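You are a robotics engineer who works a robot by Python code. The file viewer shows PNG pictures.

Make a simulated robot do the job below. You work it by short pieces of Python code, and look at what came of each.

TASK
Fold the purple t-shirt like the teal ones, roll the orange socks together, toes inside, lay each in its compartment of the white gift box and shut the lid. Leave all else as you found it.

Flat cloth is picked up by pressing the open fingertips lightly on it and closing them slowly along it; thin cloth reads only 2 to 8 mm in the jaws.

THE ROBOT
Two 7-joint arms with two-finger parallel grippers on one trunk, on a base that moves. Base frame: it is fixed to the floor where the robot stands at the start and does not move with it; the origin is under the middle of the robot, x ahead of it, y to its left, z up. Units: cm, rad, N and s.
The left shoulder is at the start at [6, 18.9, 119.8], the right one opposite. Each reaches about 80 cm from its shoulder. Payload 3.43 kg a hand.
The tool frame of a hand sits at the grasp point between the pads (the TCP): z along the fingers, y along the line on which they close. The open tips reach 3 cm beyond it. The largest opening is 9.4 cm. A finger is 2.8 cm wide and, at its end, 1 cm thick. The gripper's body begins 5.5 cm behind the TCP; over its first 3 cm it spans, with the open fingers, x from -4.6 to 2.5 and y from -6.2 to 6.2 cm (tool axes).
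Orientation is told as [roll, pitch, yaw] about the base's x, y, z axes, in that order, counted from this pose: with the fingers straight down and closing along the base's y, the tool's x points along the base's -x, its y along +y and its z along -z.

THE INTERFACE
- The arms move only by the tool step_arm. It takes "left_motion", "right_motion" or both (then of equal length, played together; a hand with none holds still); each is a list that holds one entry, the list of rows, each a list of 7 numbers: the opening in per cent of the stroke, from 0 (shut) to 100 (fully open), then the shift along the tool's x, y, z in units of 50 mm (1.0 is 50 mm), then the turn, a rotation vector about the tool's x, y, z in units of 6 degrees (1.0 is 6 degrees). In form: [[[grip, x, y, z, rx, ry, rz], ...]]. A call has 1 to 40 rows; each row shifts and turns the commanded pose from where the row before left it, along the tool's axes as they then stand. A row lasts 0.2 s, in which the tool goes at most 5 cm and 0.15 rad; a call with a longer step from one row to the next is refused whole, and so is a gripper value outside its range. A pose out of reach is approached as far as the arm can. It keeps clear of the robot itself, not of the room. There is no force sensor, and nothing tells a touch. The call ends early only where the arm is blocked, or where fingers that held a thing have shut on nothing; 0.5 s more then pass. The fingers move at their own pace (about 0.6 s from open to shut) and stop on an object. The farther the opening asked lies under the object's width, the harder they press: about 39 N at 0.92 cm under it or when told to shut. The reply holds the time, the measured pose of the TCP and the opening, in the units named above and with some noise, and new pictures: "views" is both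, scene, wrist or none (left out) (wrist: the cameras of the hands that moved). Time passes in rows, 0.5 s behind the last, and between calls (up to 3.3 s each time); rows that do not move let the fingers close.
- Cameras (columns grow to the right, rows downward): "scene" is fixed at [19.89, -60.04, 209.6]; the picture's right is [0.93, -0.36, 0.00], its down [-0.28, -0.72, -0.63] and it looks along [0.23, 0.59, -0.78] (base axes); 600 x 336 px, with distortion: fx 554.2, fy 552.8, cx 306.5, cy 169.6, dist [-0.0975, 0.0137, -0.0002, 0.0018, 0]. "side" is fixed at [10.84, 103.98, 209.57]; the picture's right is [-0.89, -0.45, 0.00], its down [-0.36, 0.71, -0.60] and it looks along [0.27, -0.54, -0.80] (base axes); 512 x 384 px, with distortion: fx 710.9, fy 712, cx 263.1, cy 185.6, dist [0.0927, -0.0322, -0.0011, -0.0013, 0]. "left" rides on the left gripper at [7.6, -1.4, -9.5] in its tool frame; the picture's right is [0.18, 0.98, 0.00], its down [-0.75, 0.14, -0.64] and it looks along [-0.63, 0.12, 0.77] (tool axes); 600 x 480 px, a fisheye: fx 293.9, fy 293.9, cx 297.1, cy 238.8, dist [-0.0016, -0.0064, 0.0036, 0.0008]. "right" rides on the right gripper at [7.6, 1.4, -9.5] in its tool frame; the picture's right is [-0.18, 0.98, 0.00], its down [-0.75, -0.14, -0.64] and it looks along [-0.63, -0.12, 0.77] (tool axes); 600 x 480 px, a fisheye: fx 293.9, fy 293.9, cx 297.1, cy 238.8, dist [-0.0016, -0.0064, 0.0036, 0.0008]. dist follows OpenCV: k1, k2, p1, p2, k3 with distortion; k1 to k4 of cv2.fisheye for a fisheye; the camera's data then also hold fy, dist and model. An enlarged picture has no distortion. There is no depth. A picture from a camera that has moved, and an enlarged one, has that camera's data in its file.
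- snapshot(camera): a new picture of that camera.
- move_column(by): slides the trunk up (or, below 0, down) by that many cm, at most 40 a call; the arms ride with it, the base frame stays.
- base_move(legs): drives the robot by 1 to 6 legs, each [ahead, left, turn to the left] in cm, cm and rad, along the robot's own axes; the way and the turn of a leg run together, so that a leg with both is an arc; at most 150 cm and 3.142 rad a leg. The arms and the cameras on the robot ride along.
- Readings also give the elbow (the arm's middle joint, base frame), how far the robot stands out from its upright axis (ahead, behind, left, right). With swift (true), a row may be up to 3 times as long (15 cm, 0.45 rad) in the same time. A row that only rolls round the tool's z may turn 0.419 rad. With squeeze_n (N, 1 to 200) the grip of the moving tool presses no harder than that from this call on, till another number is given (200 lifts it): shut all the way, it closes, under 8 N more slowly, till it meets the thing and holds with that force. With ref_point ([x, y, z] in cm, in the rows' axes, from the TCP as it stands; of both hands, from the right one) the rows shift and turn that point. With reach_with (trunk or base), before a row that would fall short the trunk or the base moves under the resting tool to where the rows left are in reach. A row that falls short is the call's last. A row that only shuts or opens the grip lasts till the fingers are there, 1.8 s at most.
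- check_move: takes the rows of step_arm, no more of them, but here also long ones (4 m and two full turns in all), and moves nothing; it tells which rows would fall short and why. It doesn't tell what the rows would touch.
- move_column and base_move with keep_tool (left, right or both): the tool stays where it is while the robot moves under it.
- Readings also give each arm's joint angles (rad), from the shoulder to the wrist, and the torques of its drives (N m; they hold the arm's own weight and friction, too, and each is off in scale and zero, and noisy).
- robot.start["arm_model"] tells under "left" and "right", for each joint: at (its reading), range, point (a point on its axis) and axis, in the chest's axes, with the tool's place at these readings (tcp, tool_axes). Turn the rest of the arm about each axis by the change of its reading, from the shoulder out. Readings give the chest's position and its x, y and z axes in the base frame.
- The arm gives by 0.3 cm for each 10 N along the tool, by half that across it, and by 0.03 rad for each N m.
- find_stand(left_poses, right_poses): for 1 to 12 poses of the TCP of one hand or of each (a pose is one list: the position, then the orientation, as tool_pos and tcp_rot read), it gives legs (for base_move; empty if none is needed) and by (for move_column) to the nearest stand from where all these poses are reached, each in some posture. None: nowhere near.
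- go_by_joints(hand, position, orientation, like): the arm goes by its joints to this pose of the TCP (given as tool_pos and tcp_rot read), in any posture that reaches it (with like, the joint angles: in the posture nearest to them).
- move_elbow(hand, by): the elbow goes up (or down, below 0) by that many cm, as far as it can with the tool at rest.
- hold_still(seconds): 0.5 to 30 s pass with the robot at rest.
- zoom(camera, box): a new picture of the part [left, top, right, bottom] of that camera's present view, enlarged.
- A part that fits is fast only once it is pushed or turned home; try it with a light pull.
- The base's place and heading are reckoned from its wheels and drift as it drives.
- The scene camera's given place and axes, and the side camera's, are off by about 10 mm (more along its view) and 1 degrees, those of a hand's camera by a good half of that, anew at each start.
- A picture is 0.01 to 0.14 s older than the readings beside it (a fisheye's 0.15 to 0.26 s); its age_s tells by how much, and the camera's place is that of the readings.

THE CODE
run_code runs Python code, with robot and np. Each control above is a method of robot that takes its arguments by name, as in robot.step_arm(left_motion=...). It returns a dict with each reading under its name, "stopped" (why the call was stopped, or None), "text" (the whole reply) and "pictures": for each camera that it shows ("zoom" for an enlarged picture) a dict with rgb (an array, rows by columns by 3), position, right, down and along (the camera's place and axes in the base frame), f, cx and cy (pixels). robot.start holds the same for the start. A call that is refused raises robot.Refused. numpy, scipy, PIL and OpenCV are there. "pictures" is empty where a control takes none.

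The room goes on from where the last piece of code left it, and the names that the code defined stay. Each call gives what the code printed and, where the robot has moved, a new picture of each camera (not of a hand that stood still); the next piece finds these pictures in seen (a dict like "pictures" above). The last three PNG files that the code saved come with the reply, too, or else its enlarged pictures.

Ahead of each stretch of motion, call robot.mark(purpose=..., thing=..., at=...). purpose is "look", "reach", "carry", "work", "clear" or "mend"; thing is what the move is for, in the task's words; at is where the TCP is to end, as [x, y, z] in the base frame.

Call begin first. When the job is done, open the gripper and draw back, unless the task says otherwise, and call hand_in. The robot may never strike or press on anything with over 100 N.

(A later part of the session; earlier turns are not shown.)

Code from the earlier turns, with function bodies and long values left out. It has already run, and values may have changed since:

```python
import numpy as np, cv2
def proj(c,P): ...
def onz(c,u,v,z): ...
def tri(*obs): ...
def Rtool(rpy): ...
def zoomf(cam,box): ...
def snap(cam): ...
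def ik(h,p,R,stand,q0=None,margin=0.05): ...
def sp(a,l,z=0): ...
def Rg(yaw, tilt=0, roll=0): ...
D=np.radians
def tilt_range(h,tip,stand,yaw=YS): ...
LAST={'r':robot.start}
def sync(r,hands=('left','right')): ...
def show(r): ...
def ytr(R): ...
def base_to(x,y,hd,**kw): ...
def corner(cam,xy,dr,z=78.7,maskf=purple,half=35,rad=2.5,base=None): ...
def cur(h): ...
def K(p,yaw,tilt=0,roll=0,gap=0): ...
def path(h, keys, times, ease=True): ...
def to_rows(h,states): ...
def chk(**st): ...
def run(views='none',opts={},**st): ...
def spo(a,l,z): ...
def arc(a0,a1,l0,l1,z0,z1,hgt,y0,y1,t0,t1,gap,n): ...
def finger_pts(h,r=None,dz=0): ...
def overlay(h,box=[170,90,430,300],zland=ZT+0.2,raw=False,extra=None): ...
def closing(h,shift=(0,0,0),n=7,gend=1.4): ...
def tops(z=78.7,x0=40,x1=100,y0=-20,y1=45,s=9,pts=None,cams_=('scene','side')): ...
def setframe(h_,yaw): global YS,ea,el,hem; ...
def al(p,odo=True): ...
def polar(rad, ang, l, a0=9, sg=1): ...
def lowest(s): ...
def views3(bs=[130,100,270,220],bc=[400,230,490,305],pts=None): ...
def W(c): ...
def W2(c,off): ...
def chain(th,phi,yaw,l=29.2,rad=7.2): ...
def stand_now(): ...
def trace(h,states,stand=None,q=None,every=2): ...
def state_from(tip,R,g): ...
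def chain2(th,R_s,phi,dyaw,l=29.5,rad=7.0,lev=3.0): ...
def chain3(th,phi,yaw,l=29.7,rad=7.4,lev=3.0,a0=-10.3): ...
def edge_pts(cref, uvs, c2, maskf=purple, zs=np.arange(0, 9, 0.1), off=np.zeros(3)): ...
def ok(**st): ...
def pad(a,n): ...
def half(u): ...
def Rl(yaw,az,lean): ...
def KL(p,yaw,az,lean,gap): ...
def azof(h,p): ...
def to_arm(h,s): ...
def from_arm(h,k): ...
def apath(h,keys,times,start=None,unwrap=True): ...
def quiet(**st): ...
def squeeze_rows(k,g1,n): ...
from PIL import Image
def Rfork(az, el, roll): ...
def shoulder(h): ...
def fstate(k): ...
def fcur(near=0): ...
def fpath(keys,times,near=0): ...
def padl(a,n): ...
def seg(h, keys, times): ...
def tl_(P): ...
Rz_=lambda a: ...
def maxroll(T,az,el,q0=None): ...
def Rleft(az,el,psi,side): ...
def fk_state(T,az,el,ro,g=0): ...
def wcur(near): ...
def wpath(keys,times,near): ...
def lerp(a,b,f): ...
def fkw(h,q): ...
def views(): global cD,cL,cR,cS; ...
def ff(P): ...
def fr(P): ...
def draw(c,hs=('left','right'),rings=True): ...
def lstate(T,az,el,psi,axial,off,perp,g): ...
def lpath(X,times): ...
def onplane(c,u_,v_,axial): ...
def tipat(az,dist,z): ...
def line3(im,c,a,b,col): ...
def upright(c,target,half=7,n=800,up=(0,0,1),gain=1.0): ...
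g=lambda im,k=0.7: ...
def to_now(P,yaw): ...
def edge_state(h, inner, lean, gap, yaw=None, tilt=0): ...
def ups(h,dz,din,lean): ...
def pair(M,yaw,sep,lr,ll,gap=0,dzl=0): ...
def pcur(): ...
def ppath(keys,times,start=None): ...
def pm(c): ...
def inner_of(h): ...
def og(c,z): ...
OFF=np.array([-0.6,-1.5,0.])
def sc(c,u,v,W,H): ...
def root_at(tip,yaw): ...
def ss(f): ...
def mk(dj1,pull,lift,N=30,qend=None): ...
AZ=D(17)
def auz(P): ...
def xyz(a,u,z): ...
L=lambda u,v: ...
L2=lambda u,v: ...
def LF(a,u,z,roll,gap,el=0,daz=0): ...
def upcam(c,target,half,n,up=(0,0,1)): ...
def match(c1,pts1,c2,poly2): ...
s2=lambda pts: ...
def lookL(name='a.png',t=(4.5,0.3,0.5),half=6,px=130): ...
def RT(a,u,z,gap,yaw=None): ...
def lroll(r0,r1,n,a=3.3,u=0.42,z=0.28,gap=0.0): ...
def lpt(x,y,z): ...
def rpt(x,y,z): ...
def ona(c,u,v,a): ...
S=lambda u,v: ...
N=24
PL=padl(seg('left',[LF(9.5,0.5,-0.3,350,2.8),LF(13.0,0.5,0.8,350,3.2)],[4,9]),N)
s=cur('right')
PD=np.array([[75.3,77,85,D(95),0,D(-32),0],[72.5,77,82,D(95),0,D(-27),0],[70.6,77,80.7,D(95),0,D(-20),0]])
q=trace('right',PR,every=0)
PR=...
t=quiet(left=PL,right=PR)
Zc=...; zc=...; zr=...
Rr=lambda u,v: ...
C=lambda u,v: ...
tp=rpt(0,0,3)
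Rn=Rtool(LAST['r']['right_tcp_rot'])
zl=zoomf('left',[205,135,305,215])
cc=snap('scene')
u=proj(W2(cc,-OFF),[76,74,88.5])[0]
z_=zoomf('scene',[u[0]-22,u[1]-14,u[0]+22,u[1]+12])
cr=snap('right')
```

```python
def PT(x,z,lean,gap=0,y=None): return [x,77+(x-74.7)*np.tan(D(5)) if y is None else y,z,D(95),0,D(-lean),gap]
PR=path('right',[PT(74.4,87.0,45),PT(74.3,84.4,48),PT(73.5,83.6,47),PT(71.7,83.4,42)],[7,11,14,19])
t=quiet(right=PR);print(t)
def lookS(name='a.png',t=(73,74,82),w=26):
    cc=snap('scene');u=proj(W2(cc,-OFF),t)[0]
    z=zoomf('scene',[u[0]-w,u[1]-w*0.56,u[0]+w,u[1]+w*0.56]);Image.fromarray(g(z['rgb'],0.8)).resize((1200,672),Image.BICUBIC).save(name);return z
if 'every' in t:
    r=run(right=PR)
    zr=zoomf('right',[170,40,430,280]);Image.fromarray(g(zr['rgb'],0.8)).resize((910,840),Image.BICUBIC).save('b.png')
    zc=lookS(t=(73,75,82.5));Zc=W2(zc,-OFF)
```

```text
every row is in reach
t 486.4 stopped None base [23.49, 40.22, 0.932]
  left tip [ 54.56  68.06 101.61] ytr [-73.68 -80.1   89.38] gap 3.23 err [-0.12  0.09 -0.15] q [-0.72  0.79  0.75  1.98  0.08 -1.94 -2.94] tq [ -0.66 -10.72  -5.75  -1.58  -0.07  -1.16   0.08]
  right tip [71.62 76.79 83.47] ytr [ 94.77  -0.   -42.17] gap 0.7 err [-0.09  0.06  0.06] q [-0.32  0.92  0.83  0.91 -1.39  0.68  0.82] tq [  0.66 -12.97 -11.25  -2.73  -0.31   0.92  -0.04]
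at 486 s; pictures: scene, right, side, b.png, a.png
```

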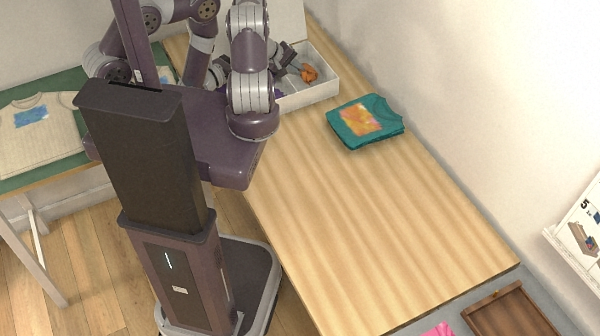

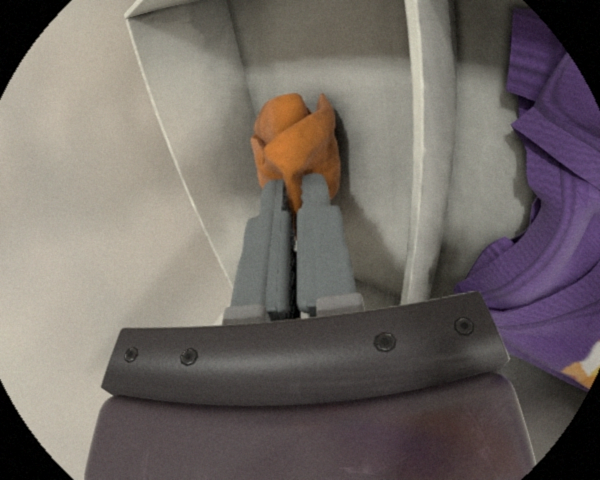

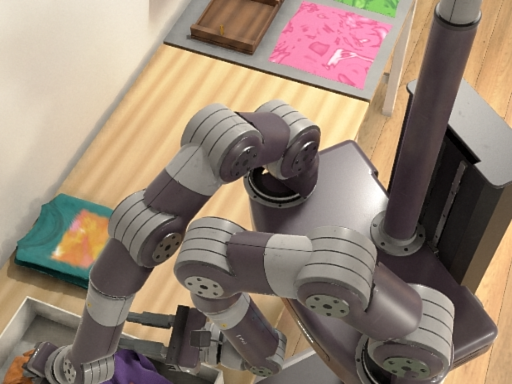

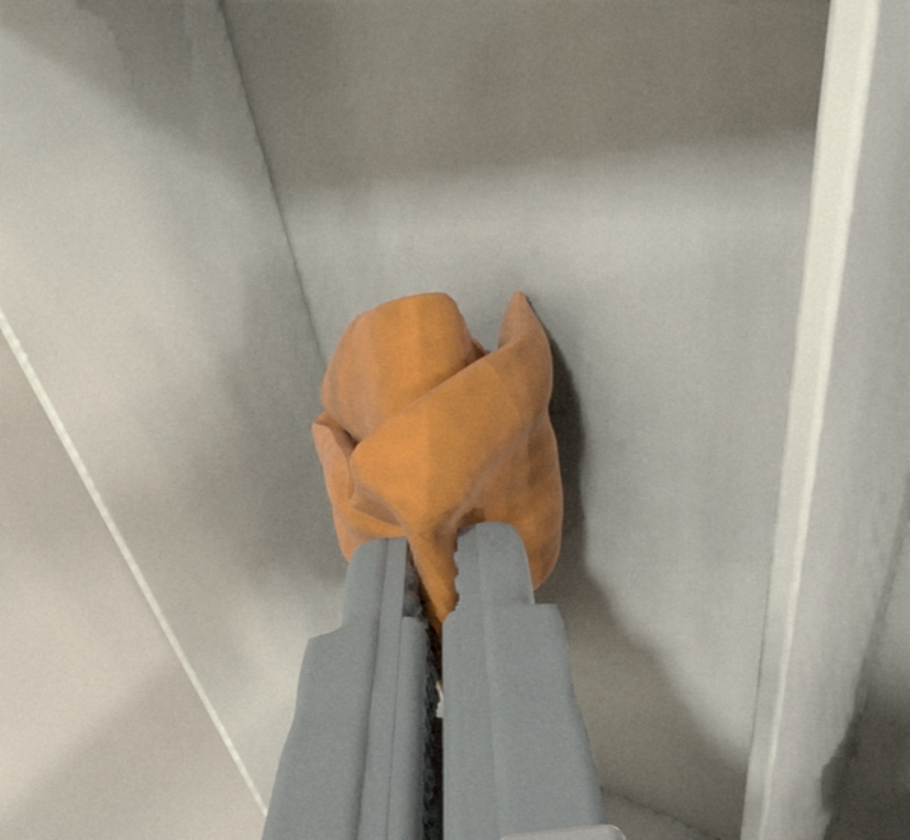

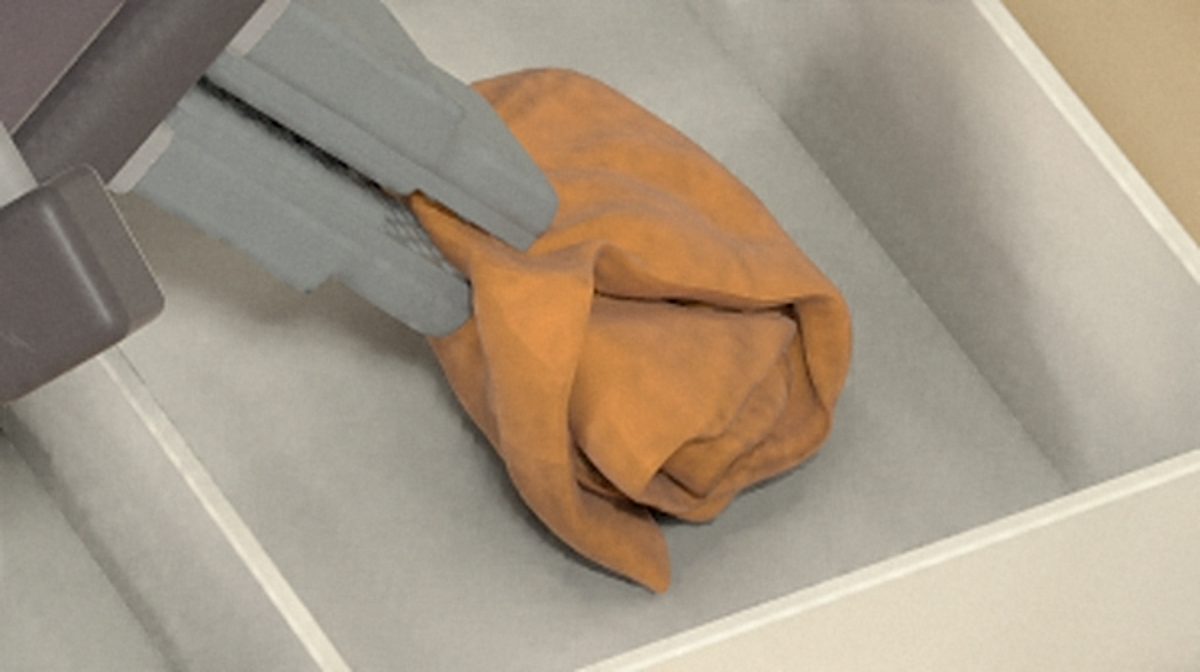

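```python
PR=path('right',[PT(70.5,82.6,33),PT(69.8,81.4,24)],[4,8])
t=quiet(right=PR);print(t)
if 'every' in t:
    r=run(right=PR)
    zr=zoomf('right',[170,40,430,280]);Image.fromarray(g(zr['rgb'],0.8)).resize((910,840),Image.BICUBIC).save('b.png')
    zc=lookS(t=(72,75,81.5));Zc=W2(zc,-OFF)
```

```text
every row is in reach
t 488.3 stopped None base [23.49, 40.22, 0.932]
  left tip [ 54.56  68.04 101.61] ytr [-73.68 -80.1   89.38] gap 3.23 err [-0.12  0.07 -0.15] q [-0.72  0.79  0.75  1.98  0.08 -1.94 -2.94] tq [ -0.67 -10.71  -5.54  -1.42  -0.06  -1.19   0.09]
  right tip [69.72 76.56 81.52] ytr [ 94.77   0.17 -24.29] gap 0.69 err [-0.09 -0.01  0.11] q [-0.23  0.98  0.59  1.06 -0.94  0.46  0.36] tq [  0.81 -12.86 -11.77  -2.64   0.17   0.25  -0.06]
at 488 s; pictures: scene, right, side, b.png, a.png
```

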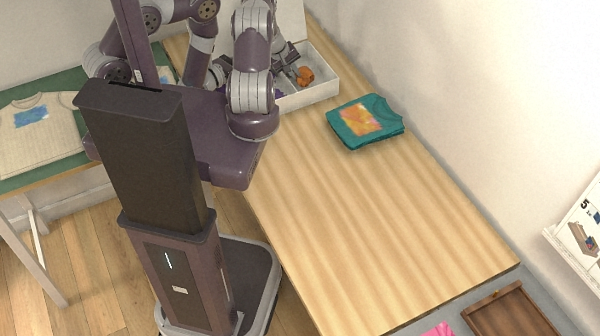

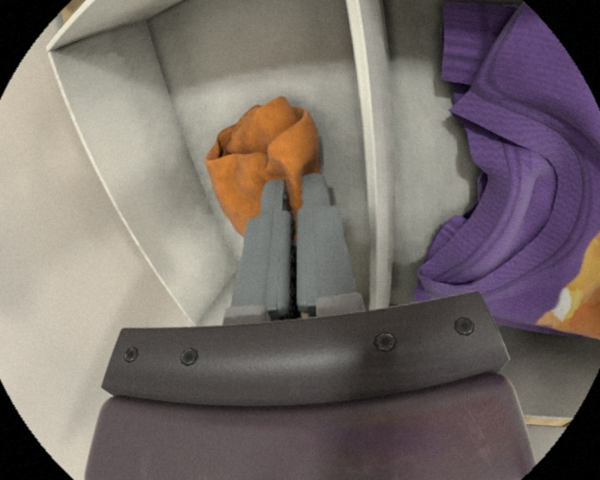

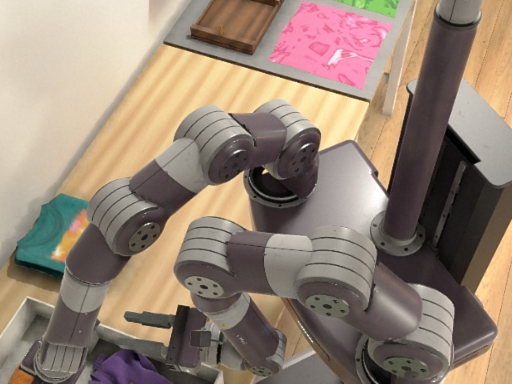

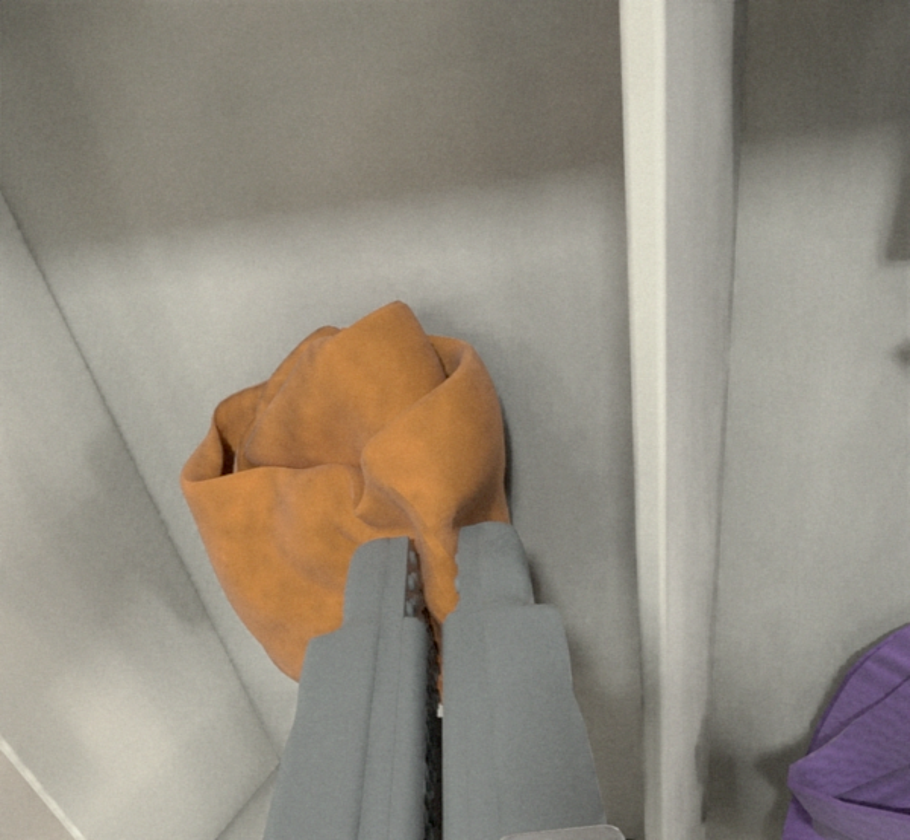

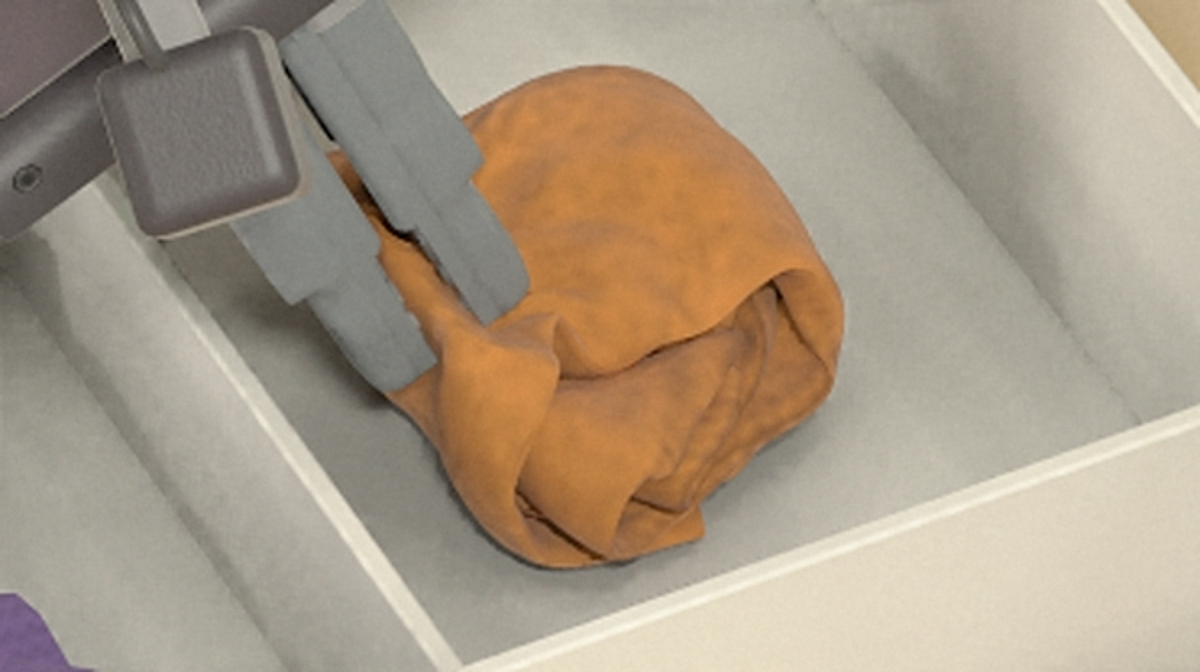

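```python
robot.mark(purpose='clear',thing='orange socks',at=[70.8,76,94])
PR=path('right',[PT(70.0,81.5,22,1.9,76.6),PT(70.25,81.8,19,2.9,76.6),PT(70.5,82.9,15,4.2,76.6),PT(70.6,86,8,4.8,76.6),PT(70.8,91,0,5.0,76.0)],[3,5,8,12,17])
t=quiet(right=PR);print(t)
if 'every' in t:
    r=run(right=PR)
    cr=snap('right');u=proj(cr,[72,76.5,81])[0]
    zr=zoomf('right',[u[0]-90,u[1]-80,u[0]+90,u[1]+80]);Image.fromarray(g(zr['rgb'],0.8)).resize((900,800),Image.BICUBIC).save('b.png')
    zc=lookS(t=(72,75,81.5),w=22);Zc=W2(zc,-OFF)
    cs=snap('side');u=proj(W2(cs,-OFF),[72,76.5,81])[0];print(u)
    x0=max(0,u[0]-44);y1=min(383,u[1]+30)
    zs=zoomf('side',[x0,y1-66,x0+88,y1]);Image.fromarray(g(zs['rgb'],0.8)).resize((1024,768),Image.BICUBIC).save('c.png');Zs=W2(zs,-OFF)
```

```text
every row is in reach
t 492.2 stopped None base [23.49, 40.22, 0.932]
  left tip [ 54.59  68.04 101.61] ytr [-73.68 -80.1   89.38] gap 3.23 err [-0.09  0.07 -0.15] q [-0.72  0.79  0.75  1.98  0.08 -1.94 -2.94] tq [ -0.79 -10.69  -5.79  -1.62  -0.03  -1.19   0.09]
  right tip [70.76 76.01 91.11] ytr [95.11 -0.   -0.29] gap 4.9 err [-0.05  0.01  0.11] q [-0.04  0.96  0.23  1.18 -0.01  0.77 -0.68] tq [  0.36 -13.5  -13.25  -3.72   0.2    0.14   0.01]
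[ 34.59 375.11]
at 492 s; pictures: scene, right, side, b.png, a.png, c.png
```

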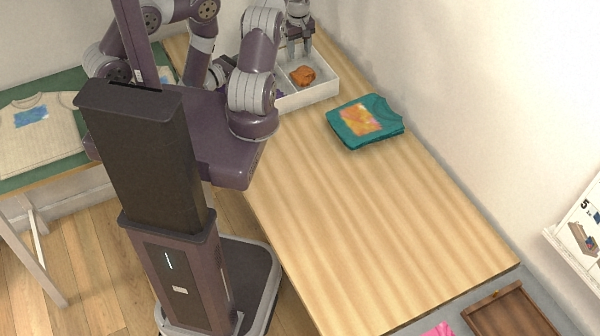

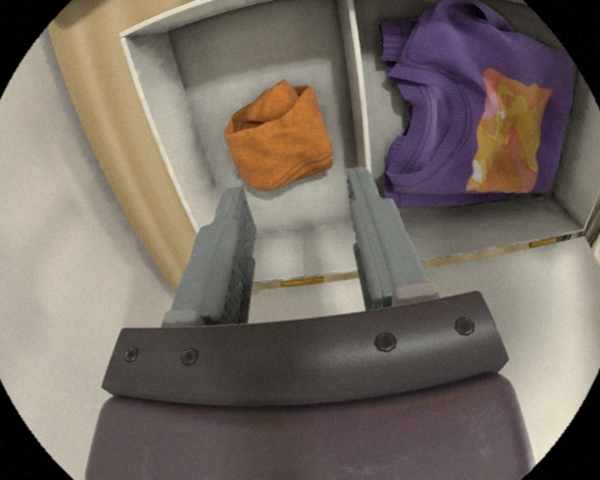

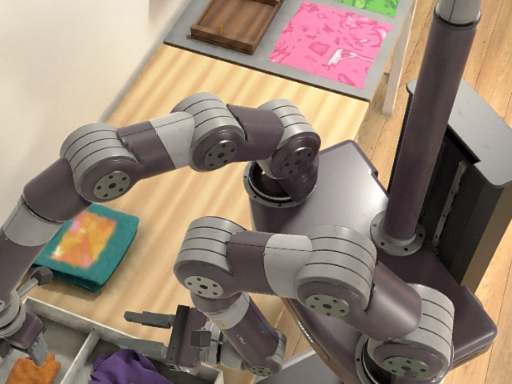

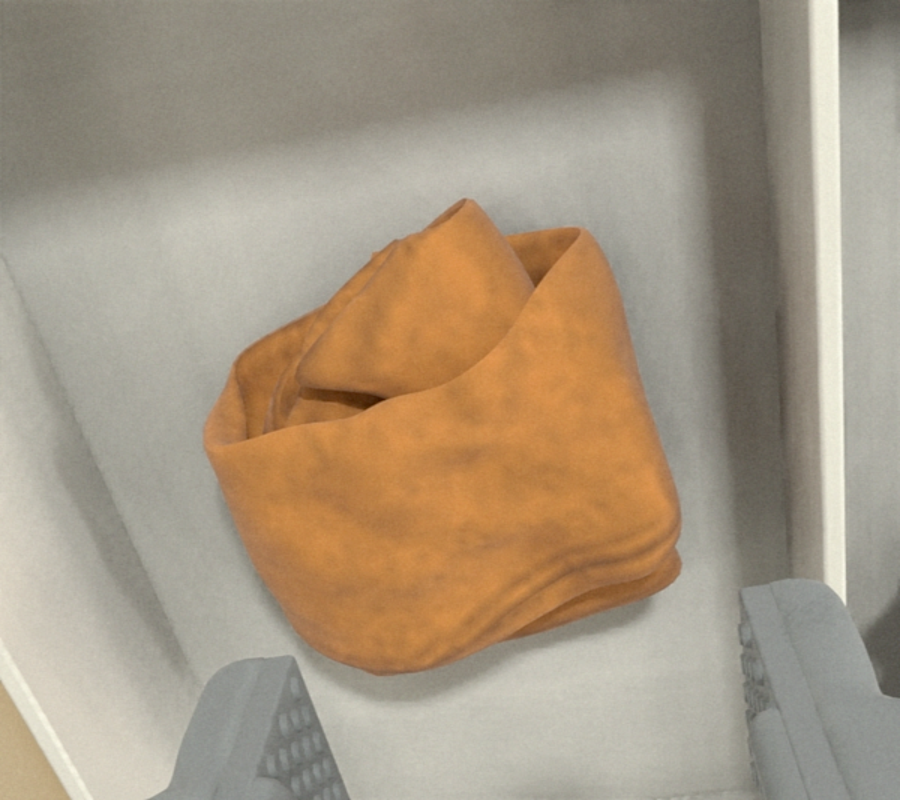

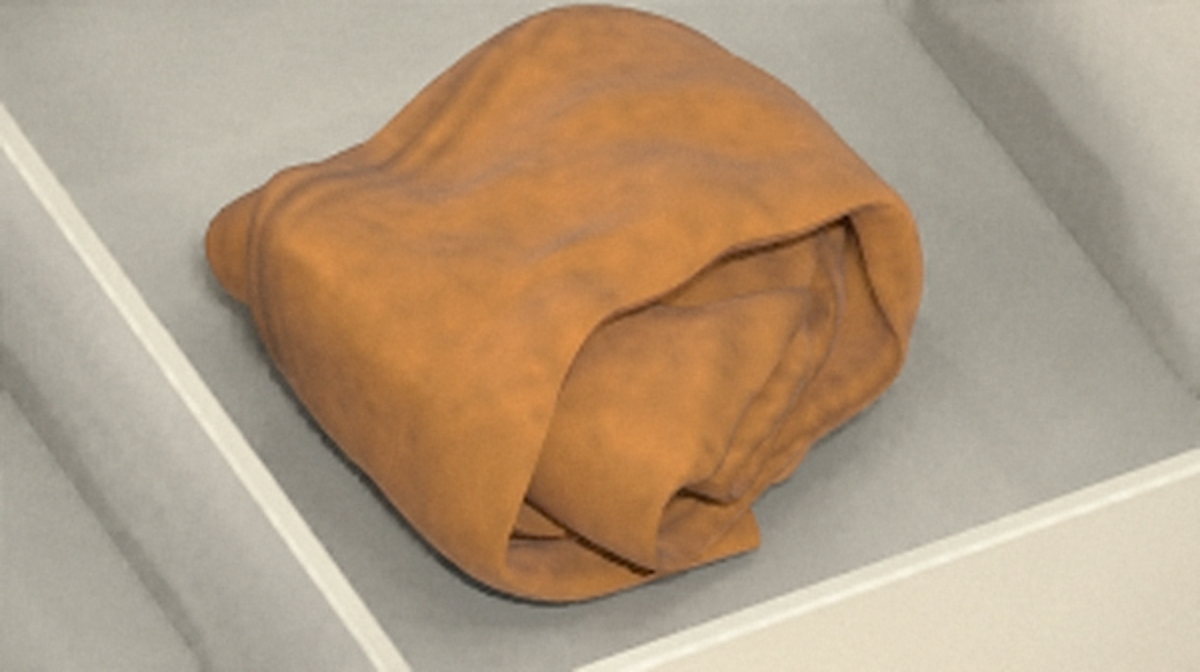

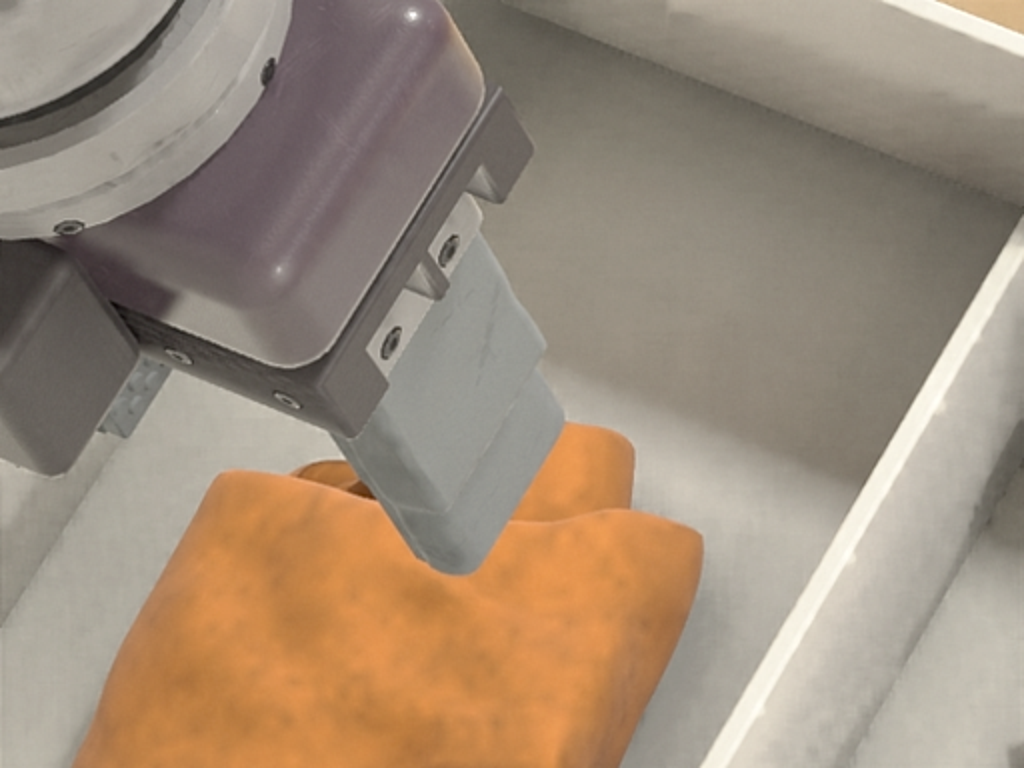

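```python
Rr=lambda u,v:(zr,*sc(zr,u,v,900,800))
C=lambda u,v:(Zc,*sc(zc,u,v,1200,672))
for n,obs in [('A toe',[C(812,290),Rr(300,386)]),('fold1 root',[C(662,510),Rr(466,200)]),('outer right root',[C(890,207),Rr(208,445)]),('outer top root',[C(600,322),Rr(490,352)]),('outer left root',[C(503,570),Rr(583,230)]),('far top',[C(575,8),Rr(385,672)]),('far left',[C(208,245),Rr(680,570)])]:
    P,e=tri(*obs);print(n,P,np.round(e,2))
print('cuff corner',onz(*C(760,547),79.3))
cc=snap('scene');zc2=zoomf('scene',[170,0,350,100]);Image.fromarray(g(zc2['rgb'],1.6)).resize((1200,667),Image.BICUBIC).save('a.png')
cl=snap('left');Image.fromarray(g(cl['rgb'],1.8)).resize((1000,800),Image.BICUBIC).save('b.png')
cr=snap('right');Image.fromarray(g(cr['rgb'],1.0)).resize((1000,800),Image.BICUBIC).save('c.png')
```

```text
A toe [74.54 74.42 82.18] [0.03 0.03]
fold1 root [71.35 71.72 81.71] [0.01 0.01]
outer right root [76.17 75.31 82.4 ] [0.13 0.13]
outer top root [71.25 73.82 83.21] [0.08 0.08]
outer left root [69.5  72.58 80.58] [0.04 0.04]
far top [73.99 80.93 81.99] [0.21 0.21]
far left [68.01 79.44 81.  ] [0.09 0.09]
cuff corner [73.28 73.07 79.3 ]
at 492 s; pictures: a.png, b.png, c.png
```

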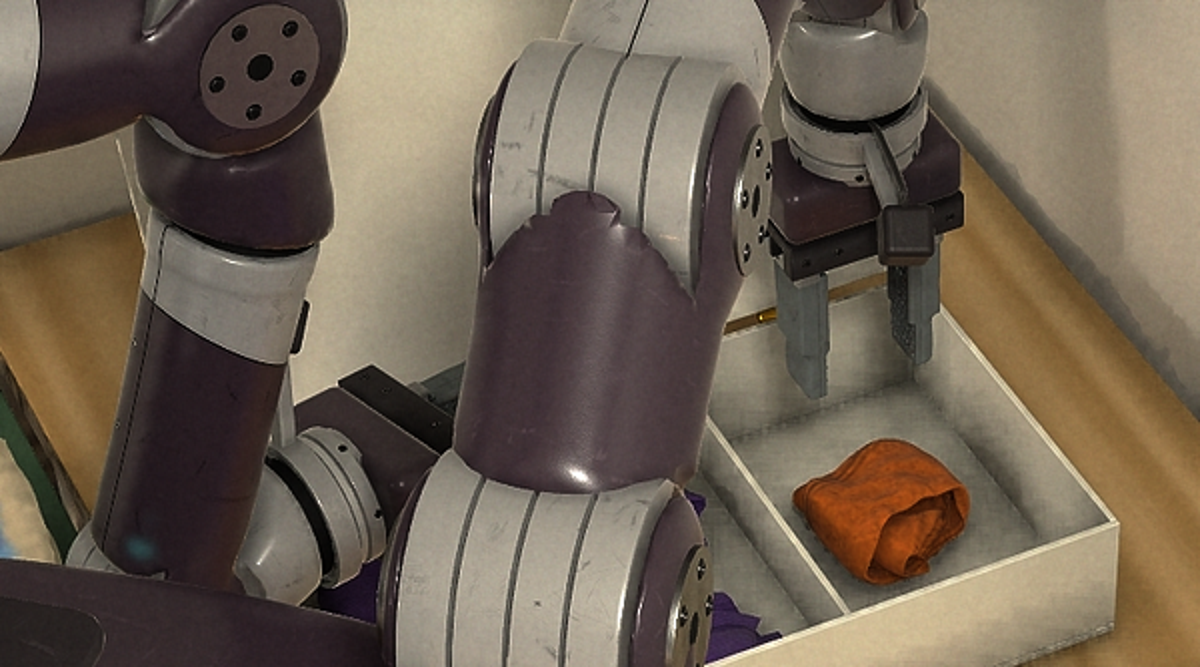

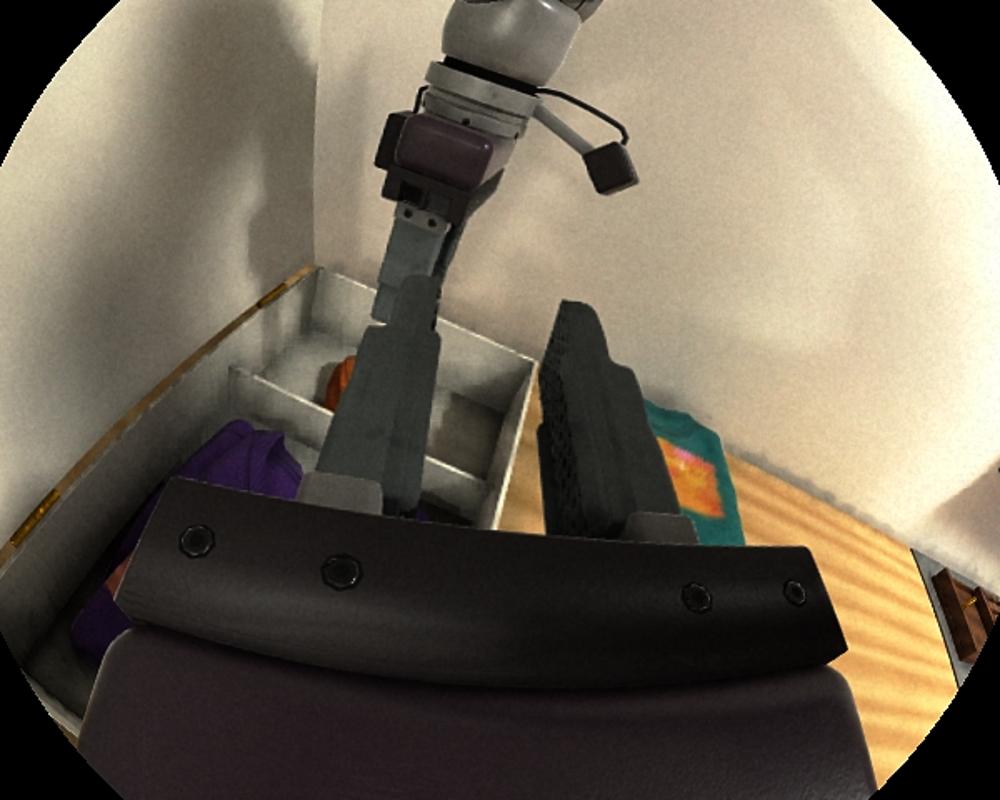

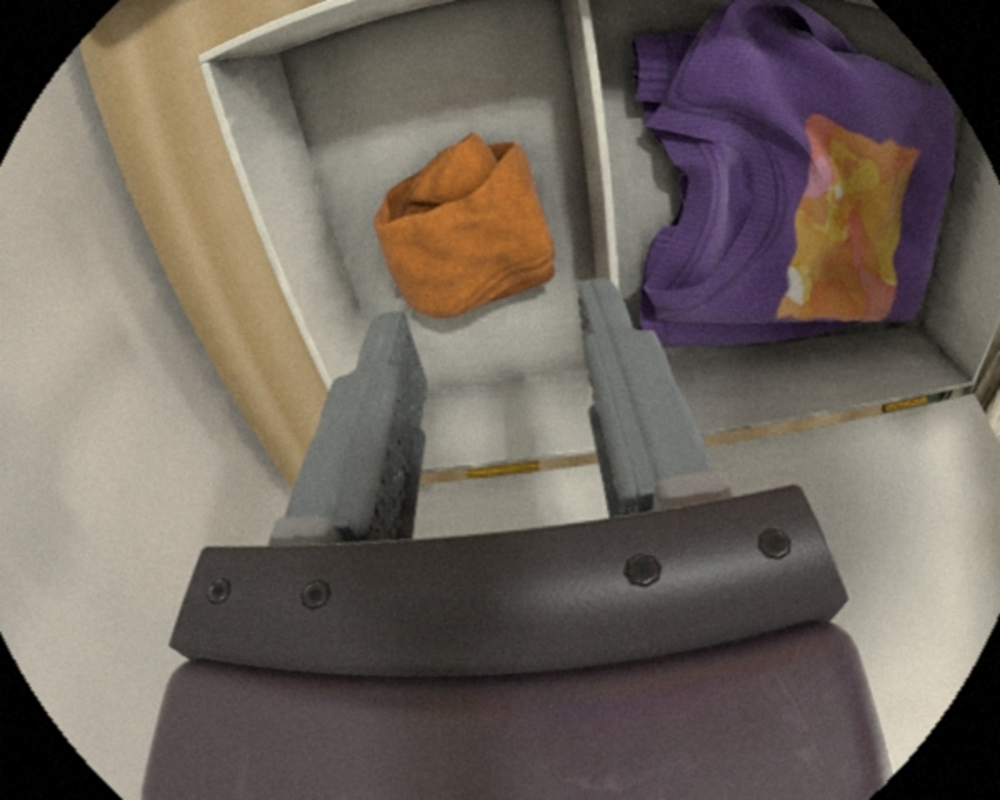

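```python
YW=D(13);ec=np.array([-np.sin(YW),np.cos(YW)]);el_=np.array([np.cos(YW),np.sin(YW)])
def TK(c,z,gap,l=86.1): return list(c*ec+l*el_)+[z,YW,0,0,gap]
print(TK(57.9,84,9.4))
k0=TK(57.9,89.5,8.0);k0[3]=D(48)
PR=path('right',[k0,TK(57.9,84.6,9.4)],[8,15])
t=quiet(right=PR);print(t)
robot.mark(purpose='work',thing='orange socks',at=[float(v) for v in TK(57.9,82.95,9.4)[:3]])
if 'every' in t:
    r=run(right=PR)
    im,c_=overlay('right',box=[150,60,450,300],zland=81.0);Image.fromarray(g(im,0.8)).resize((1000,800),Image.BICUBIC).save('b.png');zr=c_
    zc=lookS(t=(72,75,82.5),w=26);Zc=W2(zc,-OFF)
```

```text
[np.float64(70.86859653149897), np.float64(75.7843125300719), 84, np.float64(0.22689280275926285), 0, 0, 9.4]
every row is in reach
t 495.4 stopped None base [23.49, 40.22, 0.932]
  left tip [ 54.6   68.04 101.6 ] ytr [-73.8  -80.1   89.32] gap 3.23 err [-0.08  0.07 -0.16] q [-0.72  0.79  0.75  1.98  0.08 -1.94 -2.94] tq [ -0.8  -10.59  -5.83  -1.67  -0.08  -1.2    0.09]
  right tip [70.85 75.71 84.67] ytr [12.89  0.23  0.  ] gap 9.22 err [-0.03 -0.07  0.07] q [-0.04  1.1   0.26  1.1  -0.01  0.68  0.75] tq [  0.53 -14.51 -12.6   -3.22   0.25   0.04  -0.03]
at 495 s; pictures: scene, right, side, b.png, a.png
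```

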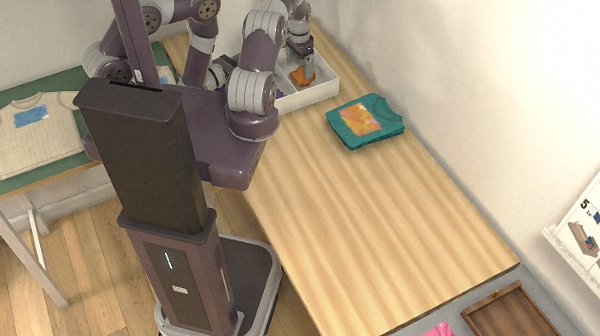

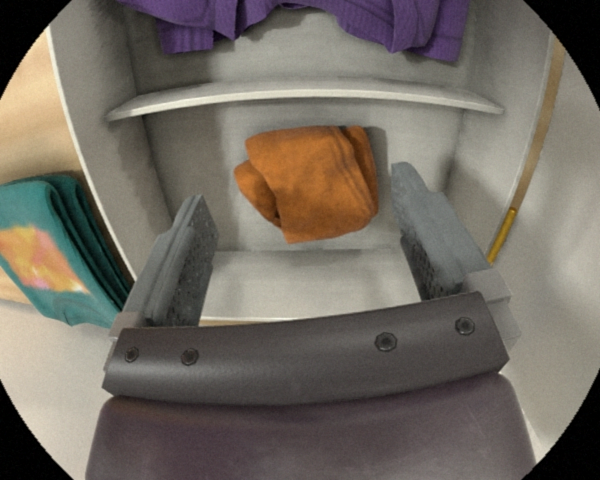

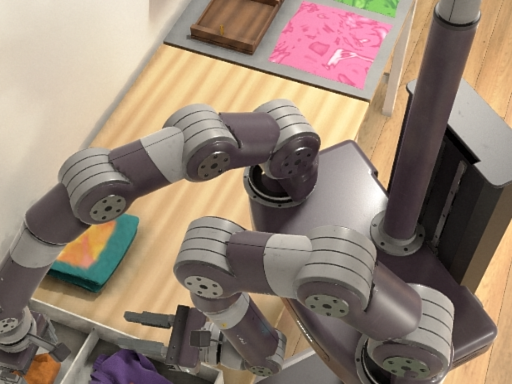

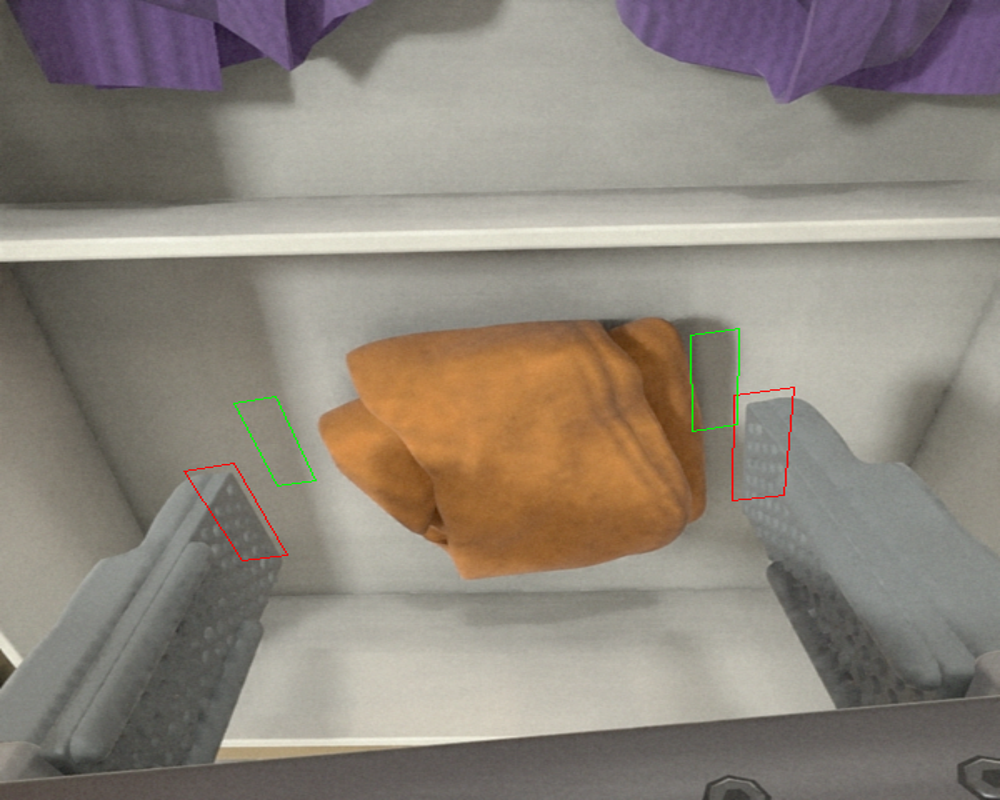

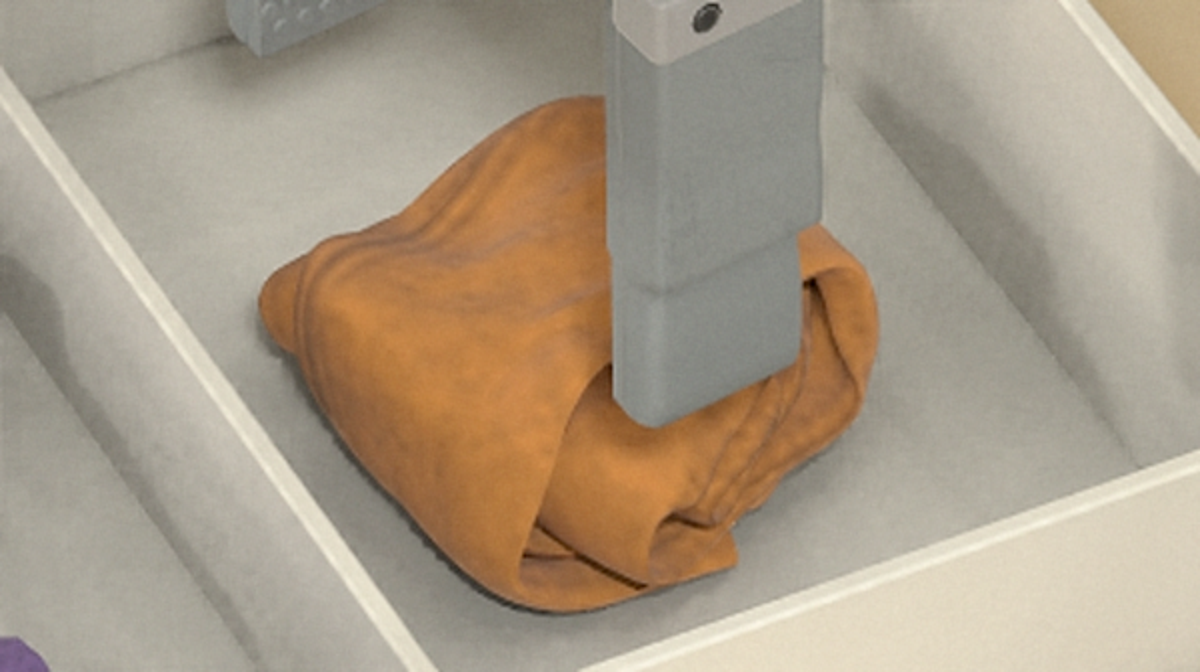

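```python
PR=path('right',[TK(58.12,82.5,9.4),TK(58.12,80.1,9.4),TK(58.3,80.0,8.3),TK(58.9,80.0,5.9)],[3,7,10,16])
t=quiet(right=PR);print(t)
if 'every' in t:
    r=run(right=PR)
    zr=zoomf('right',[170,70,430,290]);Image.fromarray(g(zr['rgb'],0.8)).resize((1000,846),Image.BICUBIC).save('b.png')
    zc=lookS(t=(72,75,82),w=24);Zc=W2(zc,-OFF)
```

```text
every row is in reach
t 500.4 stopped None base [23.49, 40.22, 0.932]
  left tip [ 54.58  68.04 101.61] ytr [-73.68 -80.1   89.44] gap 3.23 err [-0.1   0.07 -0.15] q [-0.72  0.79  0.75  1.98  0.08 -1.94 -2.94] tq [ -0.63 -10.66  -5.79  -1.58  -0.04  -1.17   0.08]
  right tip [70.61 76.7  80.15] ytr [13.01 -0.    0.23] gap 5.73 err [-0.03 -0.07  0.15] q [-0.05  1.25  0.24  0.97  0.    0.68  0.75] tq [  0.08 -14.9  -12.56  -3.15   0.3    0.08  -0.01]
at 500 s; pictures: scene, right, side, b.png, a.png
```

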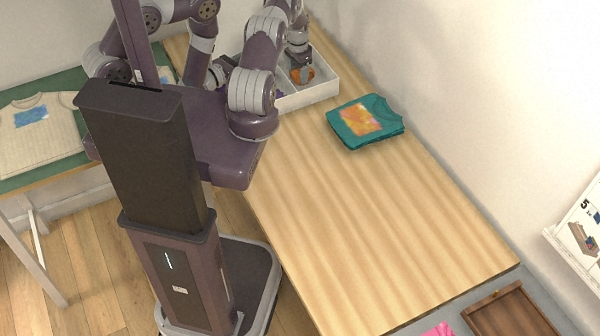

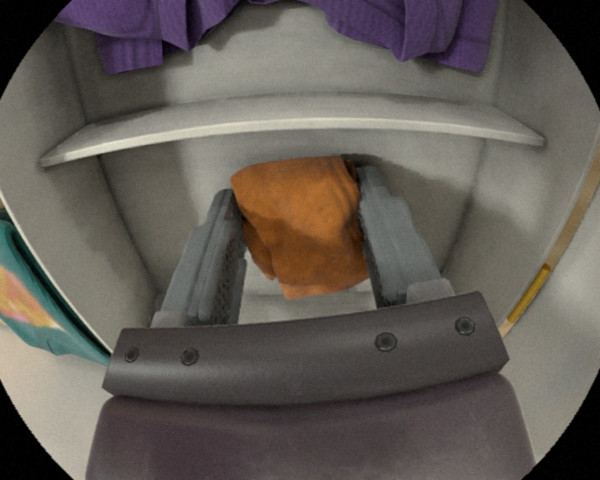

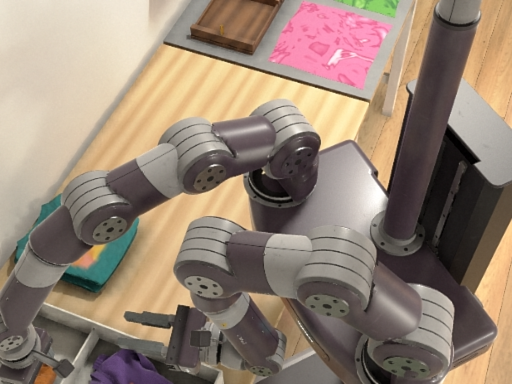

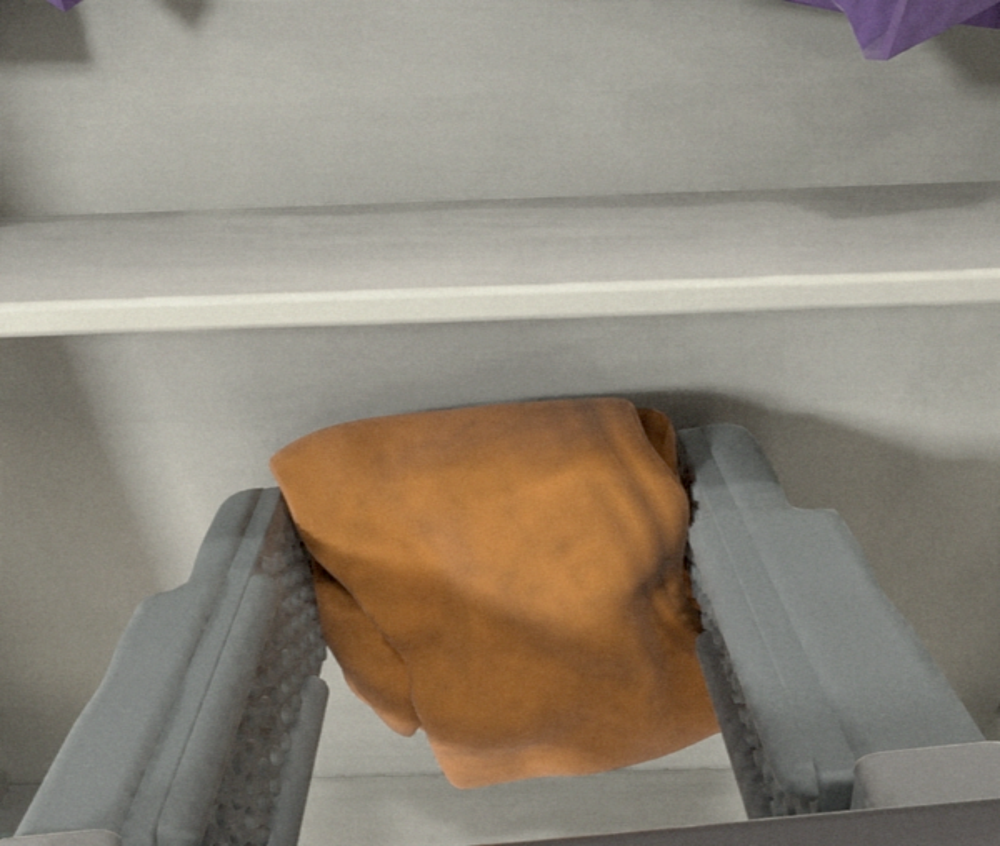

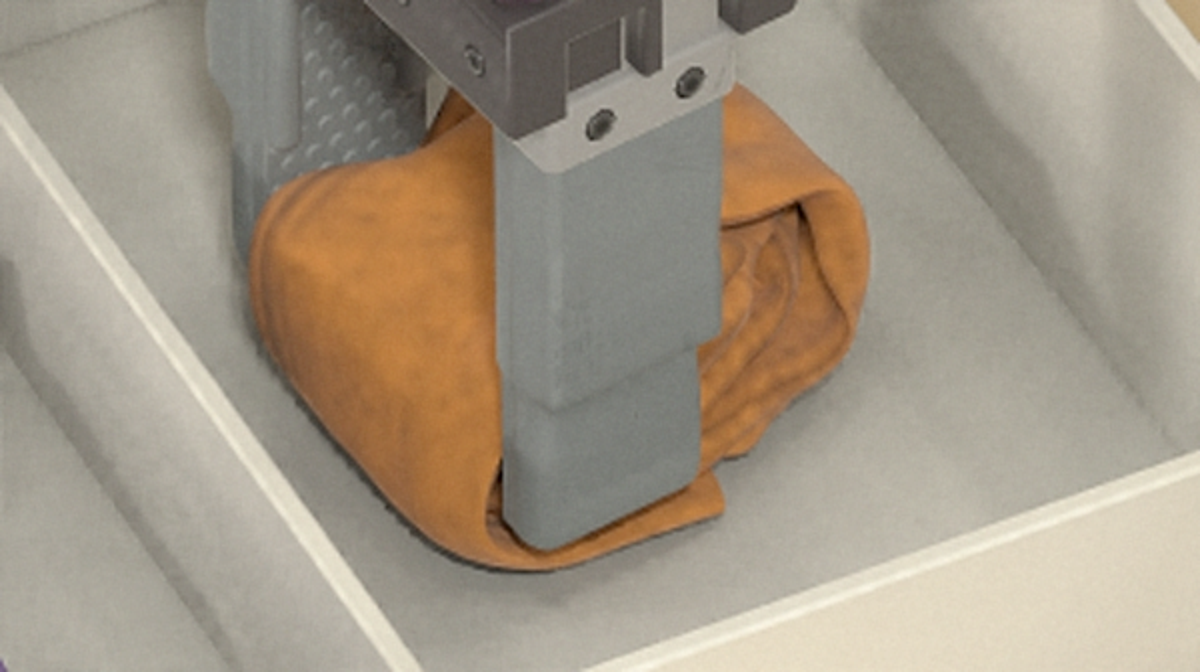

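```python
robot.mark(purpose='clear',thing='orange socks',at=[70,76,94])
k=TK(58.6,91,7.5);k[3]=D(8)
PR=path('right',[TK(58.7,80.1,8.6),TK(58.6,81.5,9.0),TK(58.6,85.5,9.0),k],[5,7,10,15])
t=quiet(right=PR);print(t)
if 'every' in t:
    r=run(right=PR)
    cr=snap('right');u=proj(cr,[72,76.5,81])[0]
    zr=zoomf('right',[u[0]-90,u[1]-80,u[0]+90,u[1]+80]);Image.fromarray(g(zr['rgb'],0.8)).resize((900,800),Image.BICUBIC).save('b.png')
    zc=lookS(t=(72,75.5,81.5),w=22);Zc=W2(zc,-OFF)
```

```text
every row is in reach
t 505.2 stopped None base [23.49, 40.22, 0.932]
  left tip [ 54.58  68.03 101.61] ytr [-73.8  -80.1   89.44] gap 3.23 err [-0.1   0.07 -0.15] q [-0.72  0.79  0.75  1.98  0.08 -1.94 -2.94] tq [ -0.74 -10.72  -5.73  -1.59  -0.08  -1.17   0.08]
  right tip [70.59 76.5  91.14] ytr [ 8.08 -0.    0.34] gap 7.63 err [-0.12  0.01  0.14] q [-0.05  0.96  0.24  1.15  0.01  0.78  0.83] tq [  0.16 -13.72 -13.49  -3.69   0.23   0.18   0.  ]
at 505 s; pictures: scene, right, side, b.png, a.png
```

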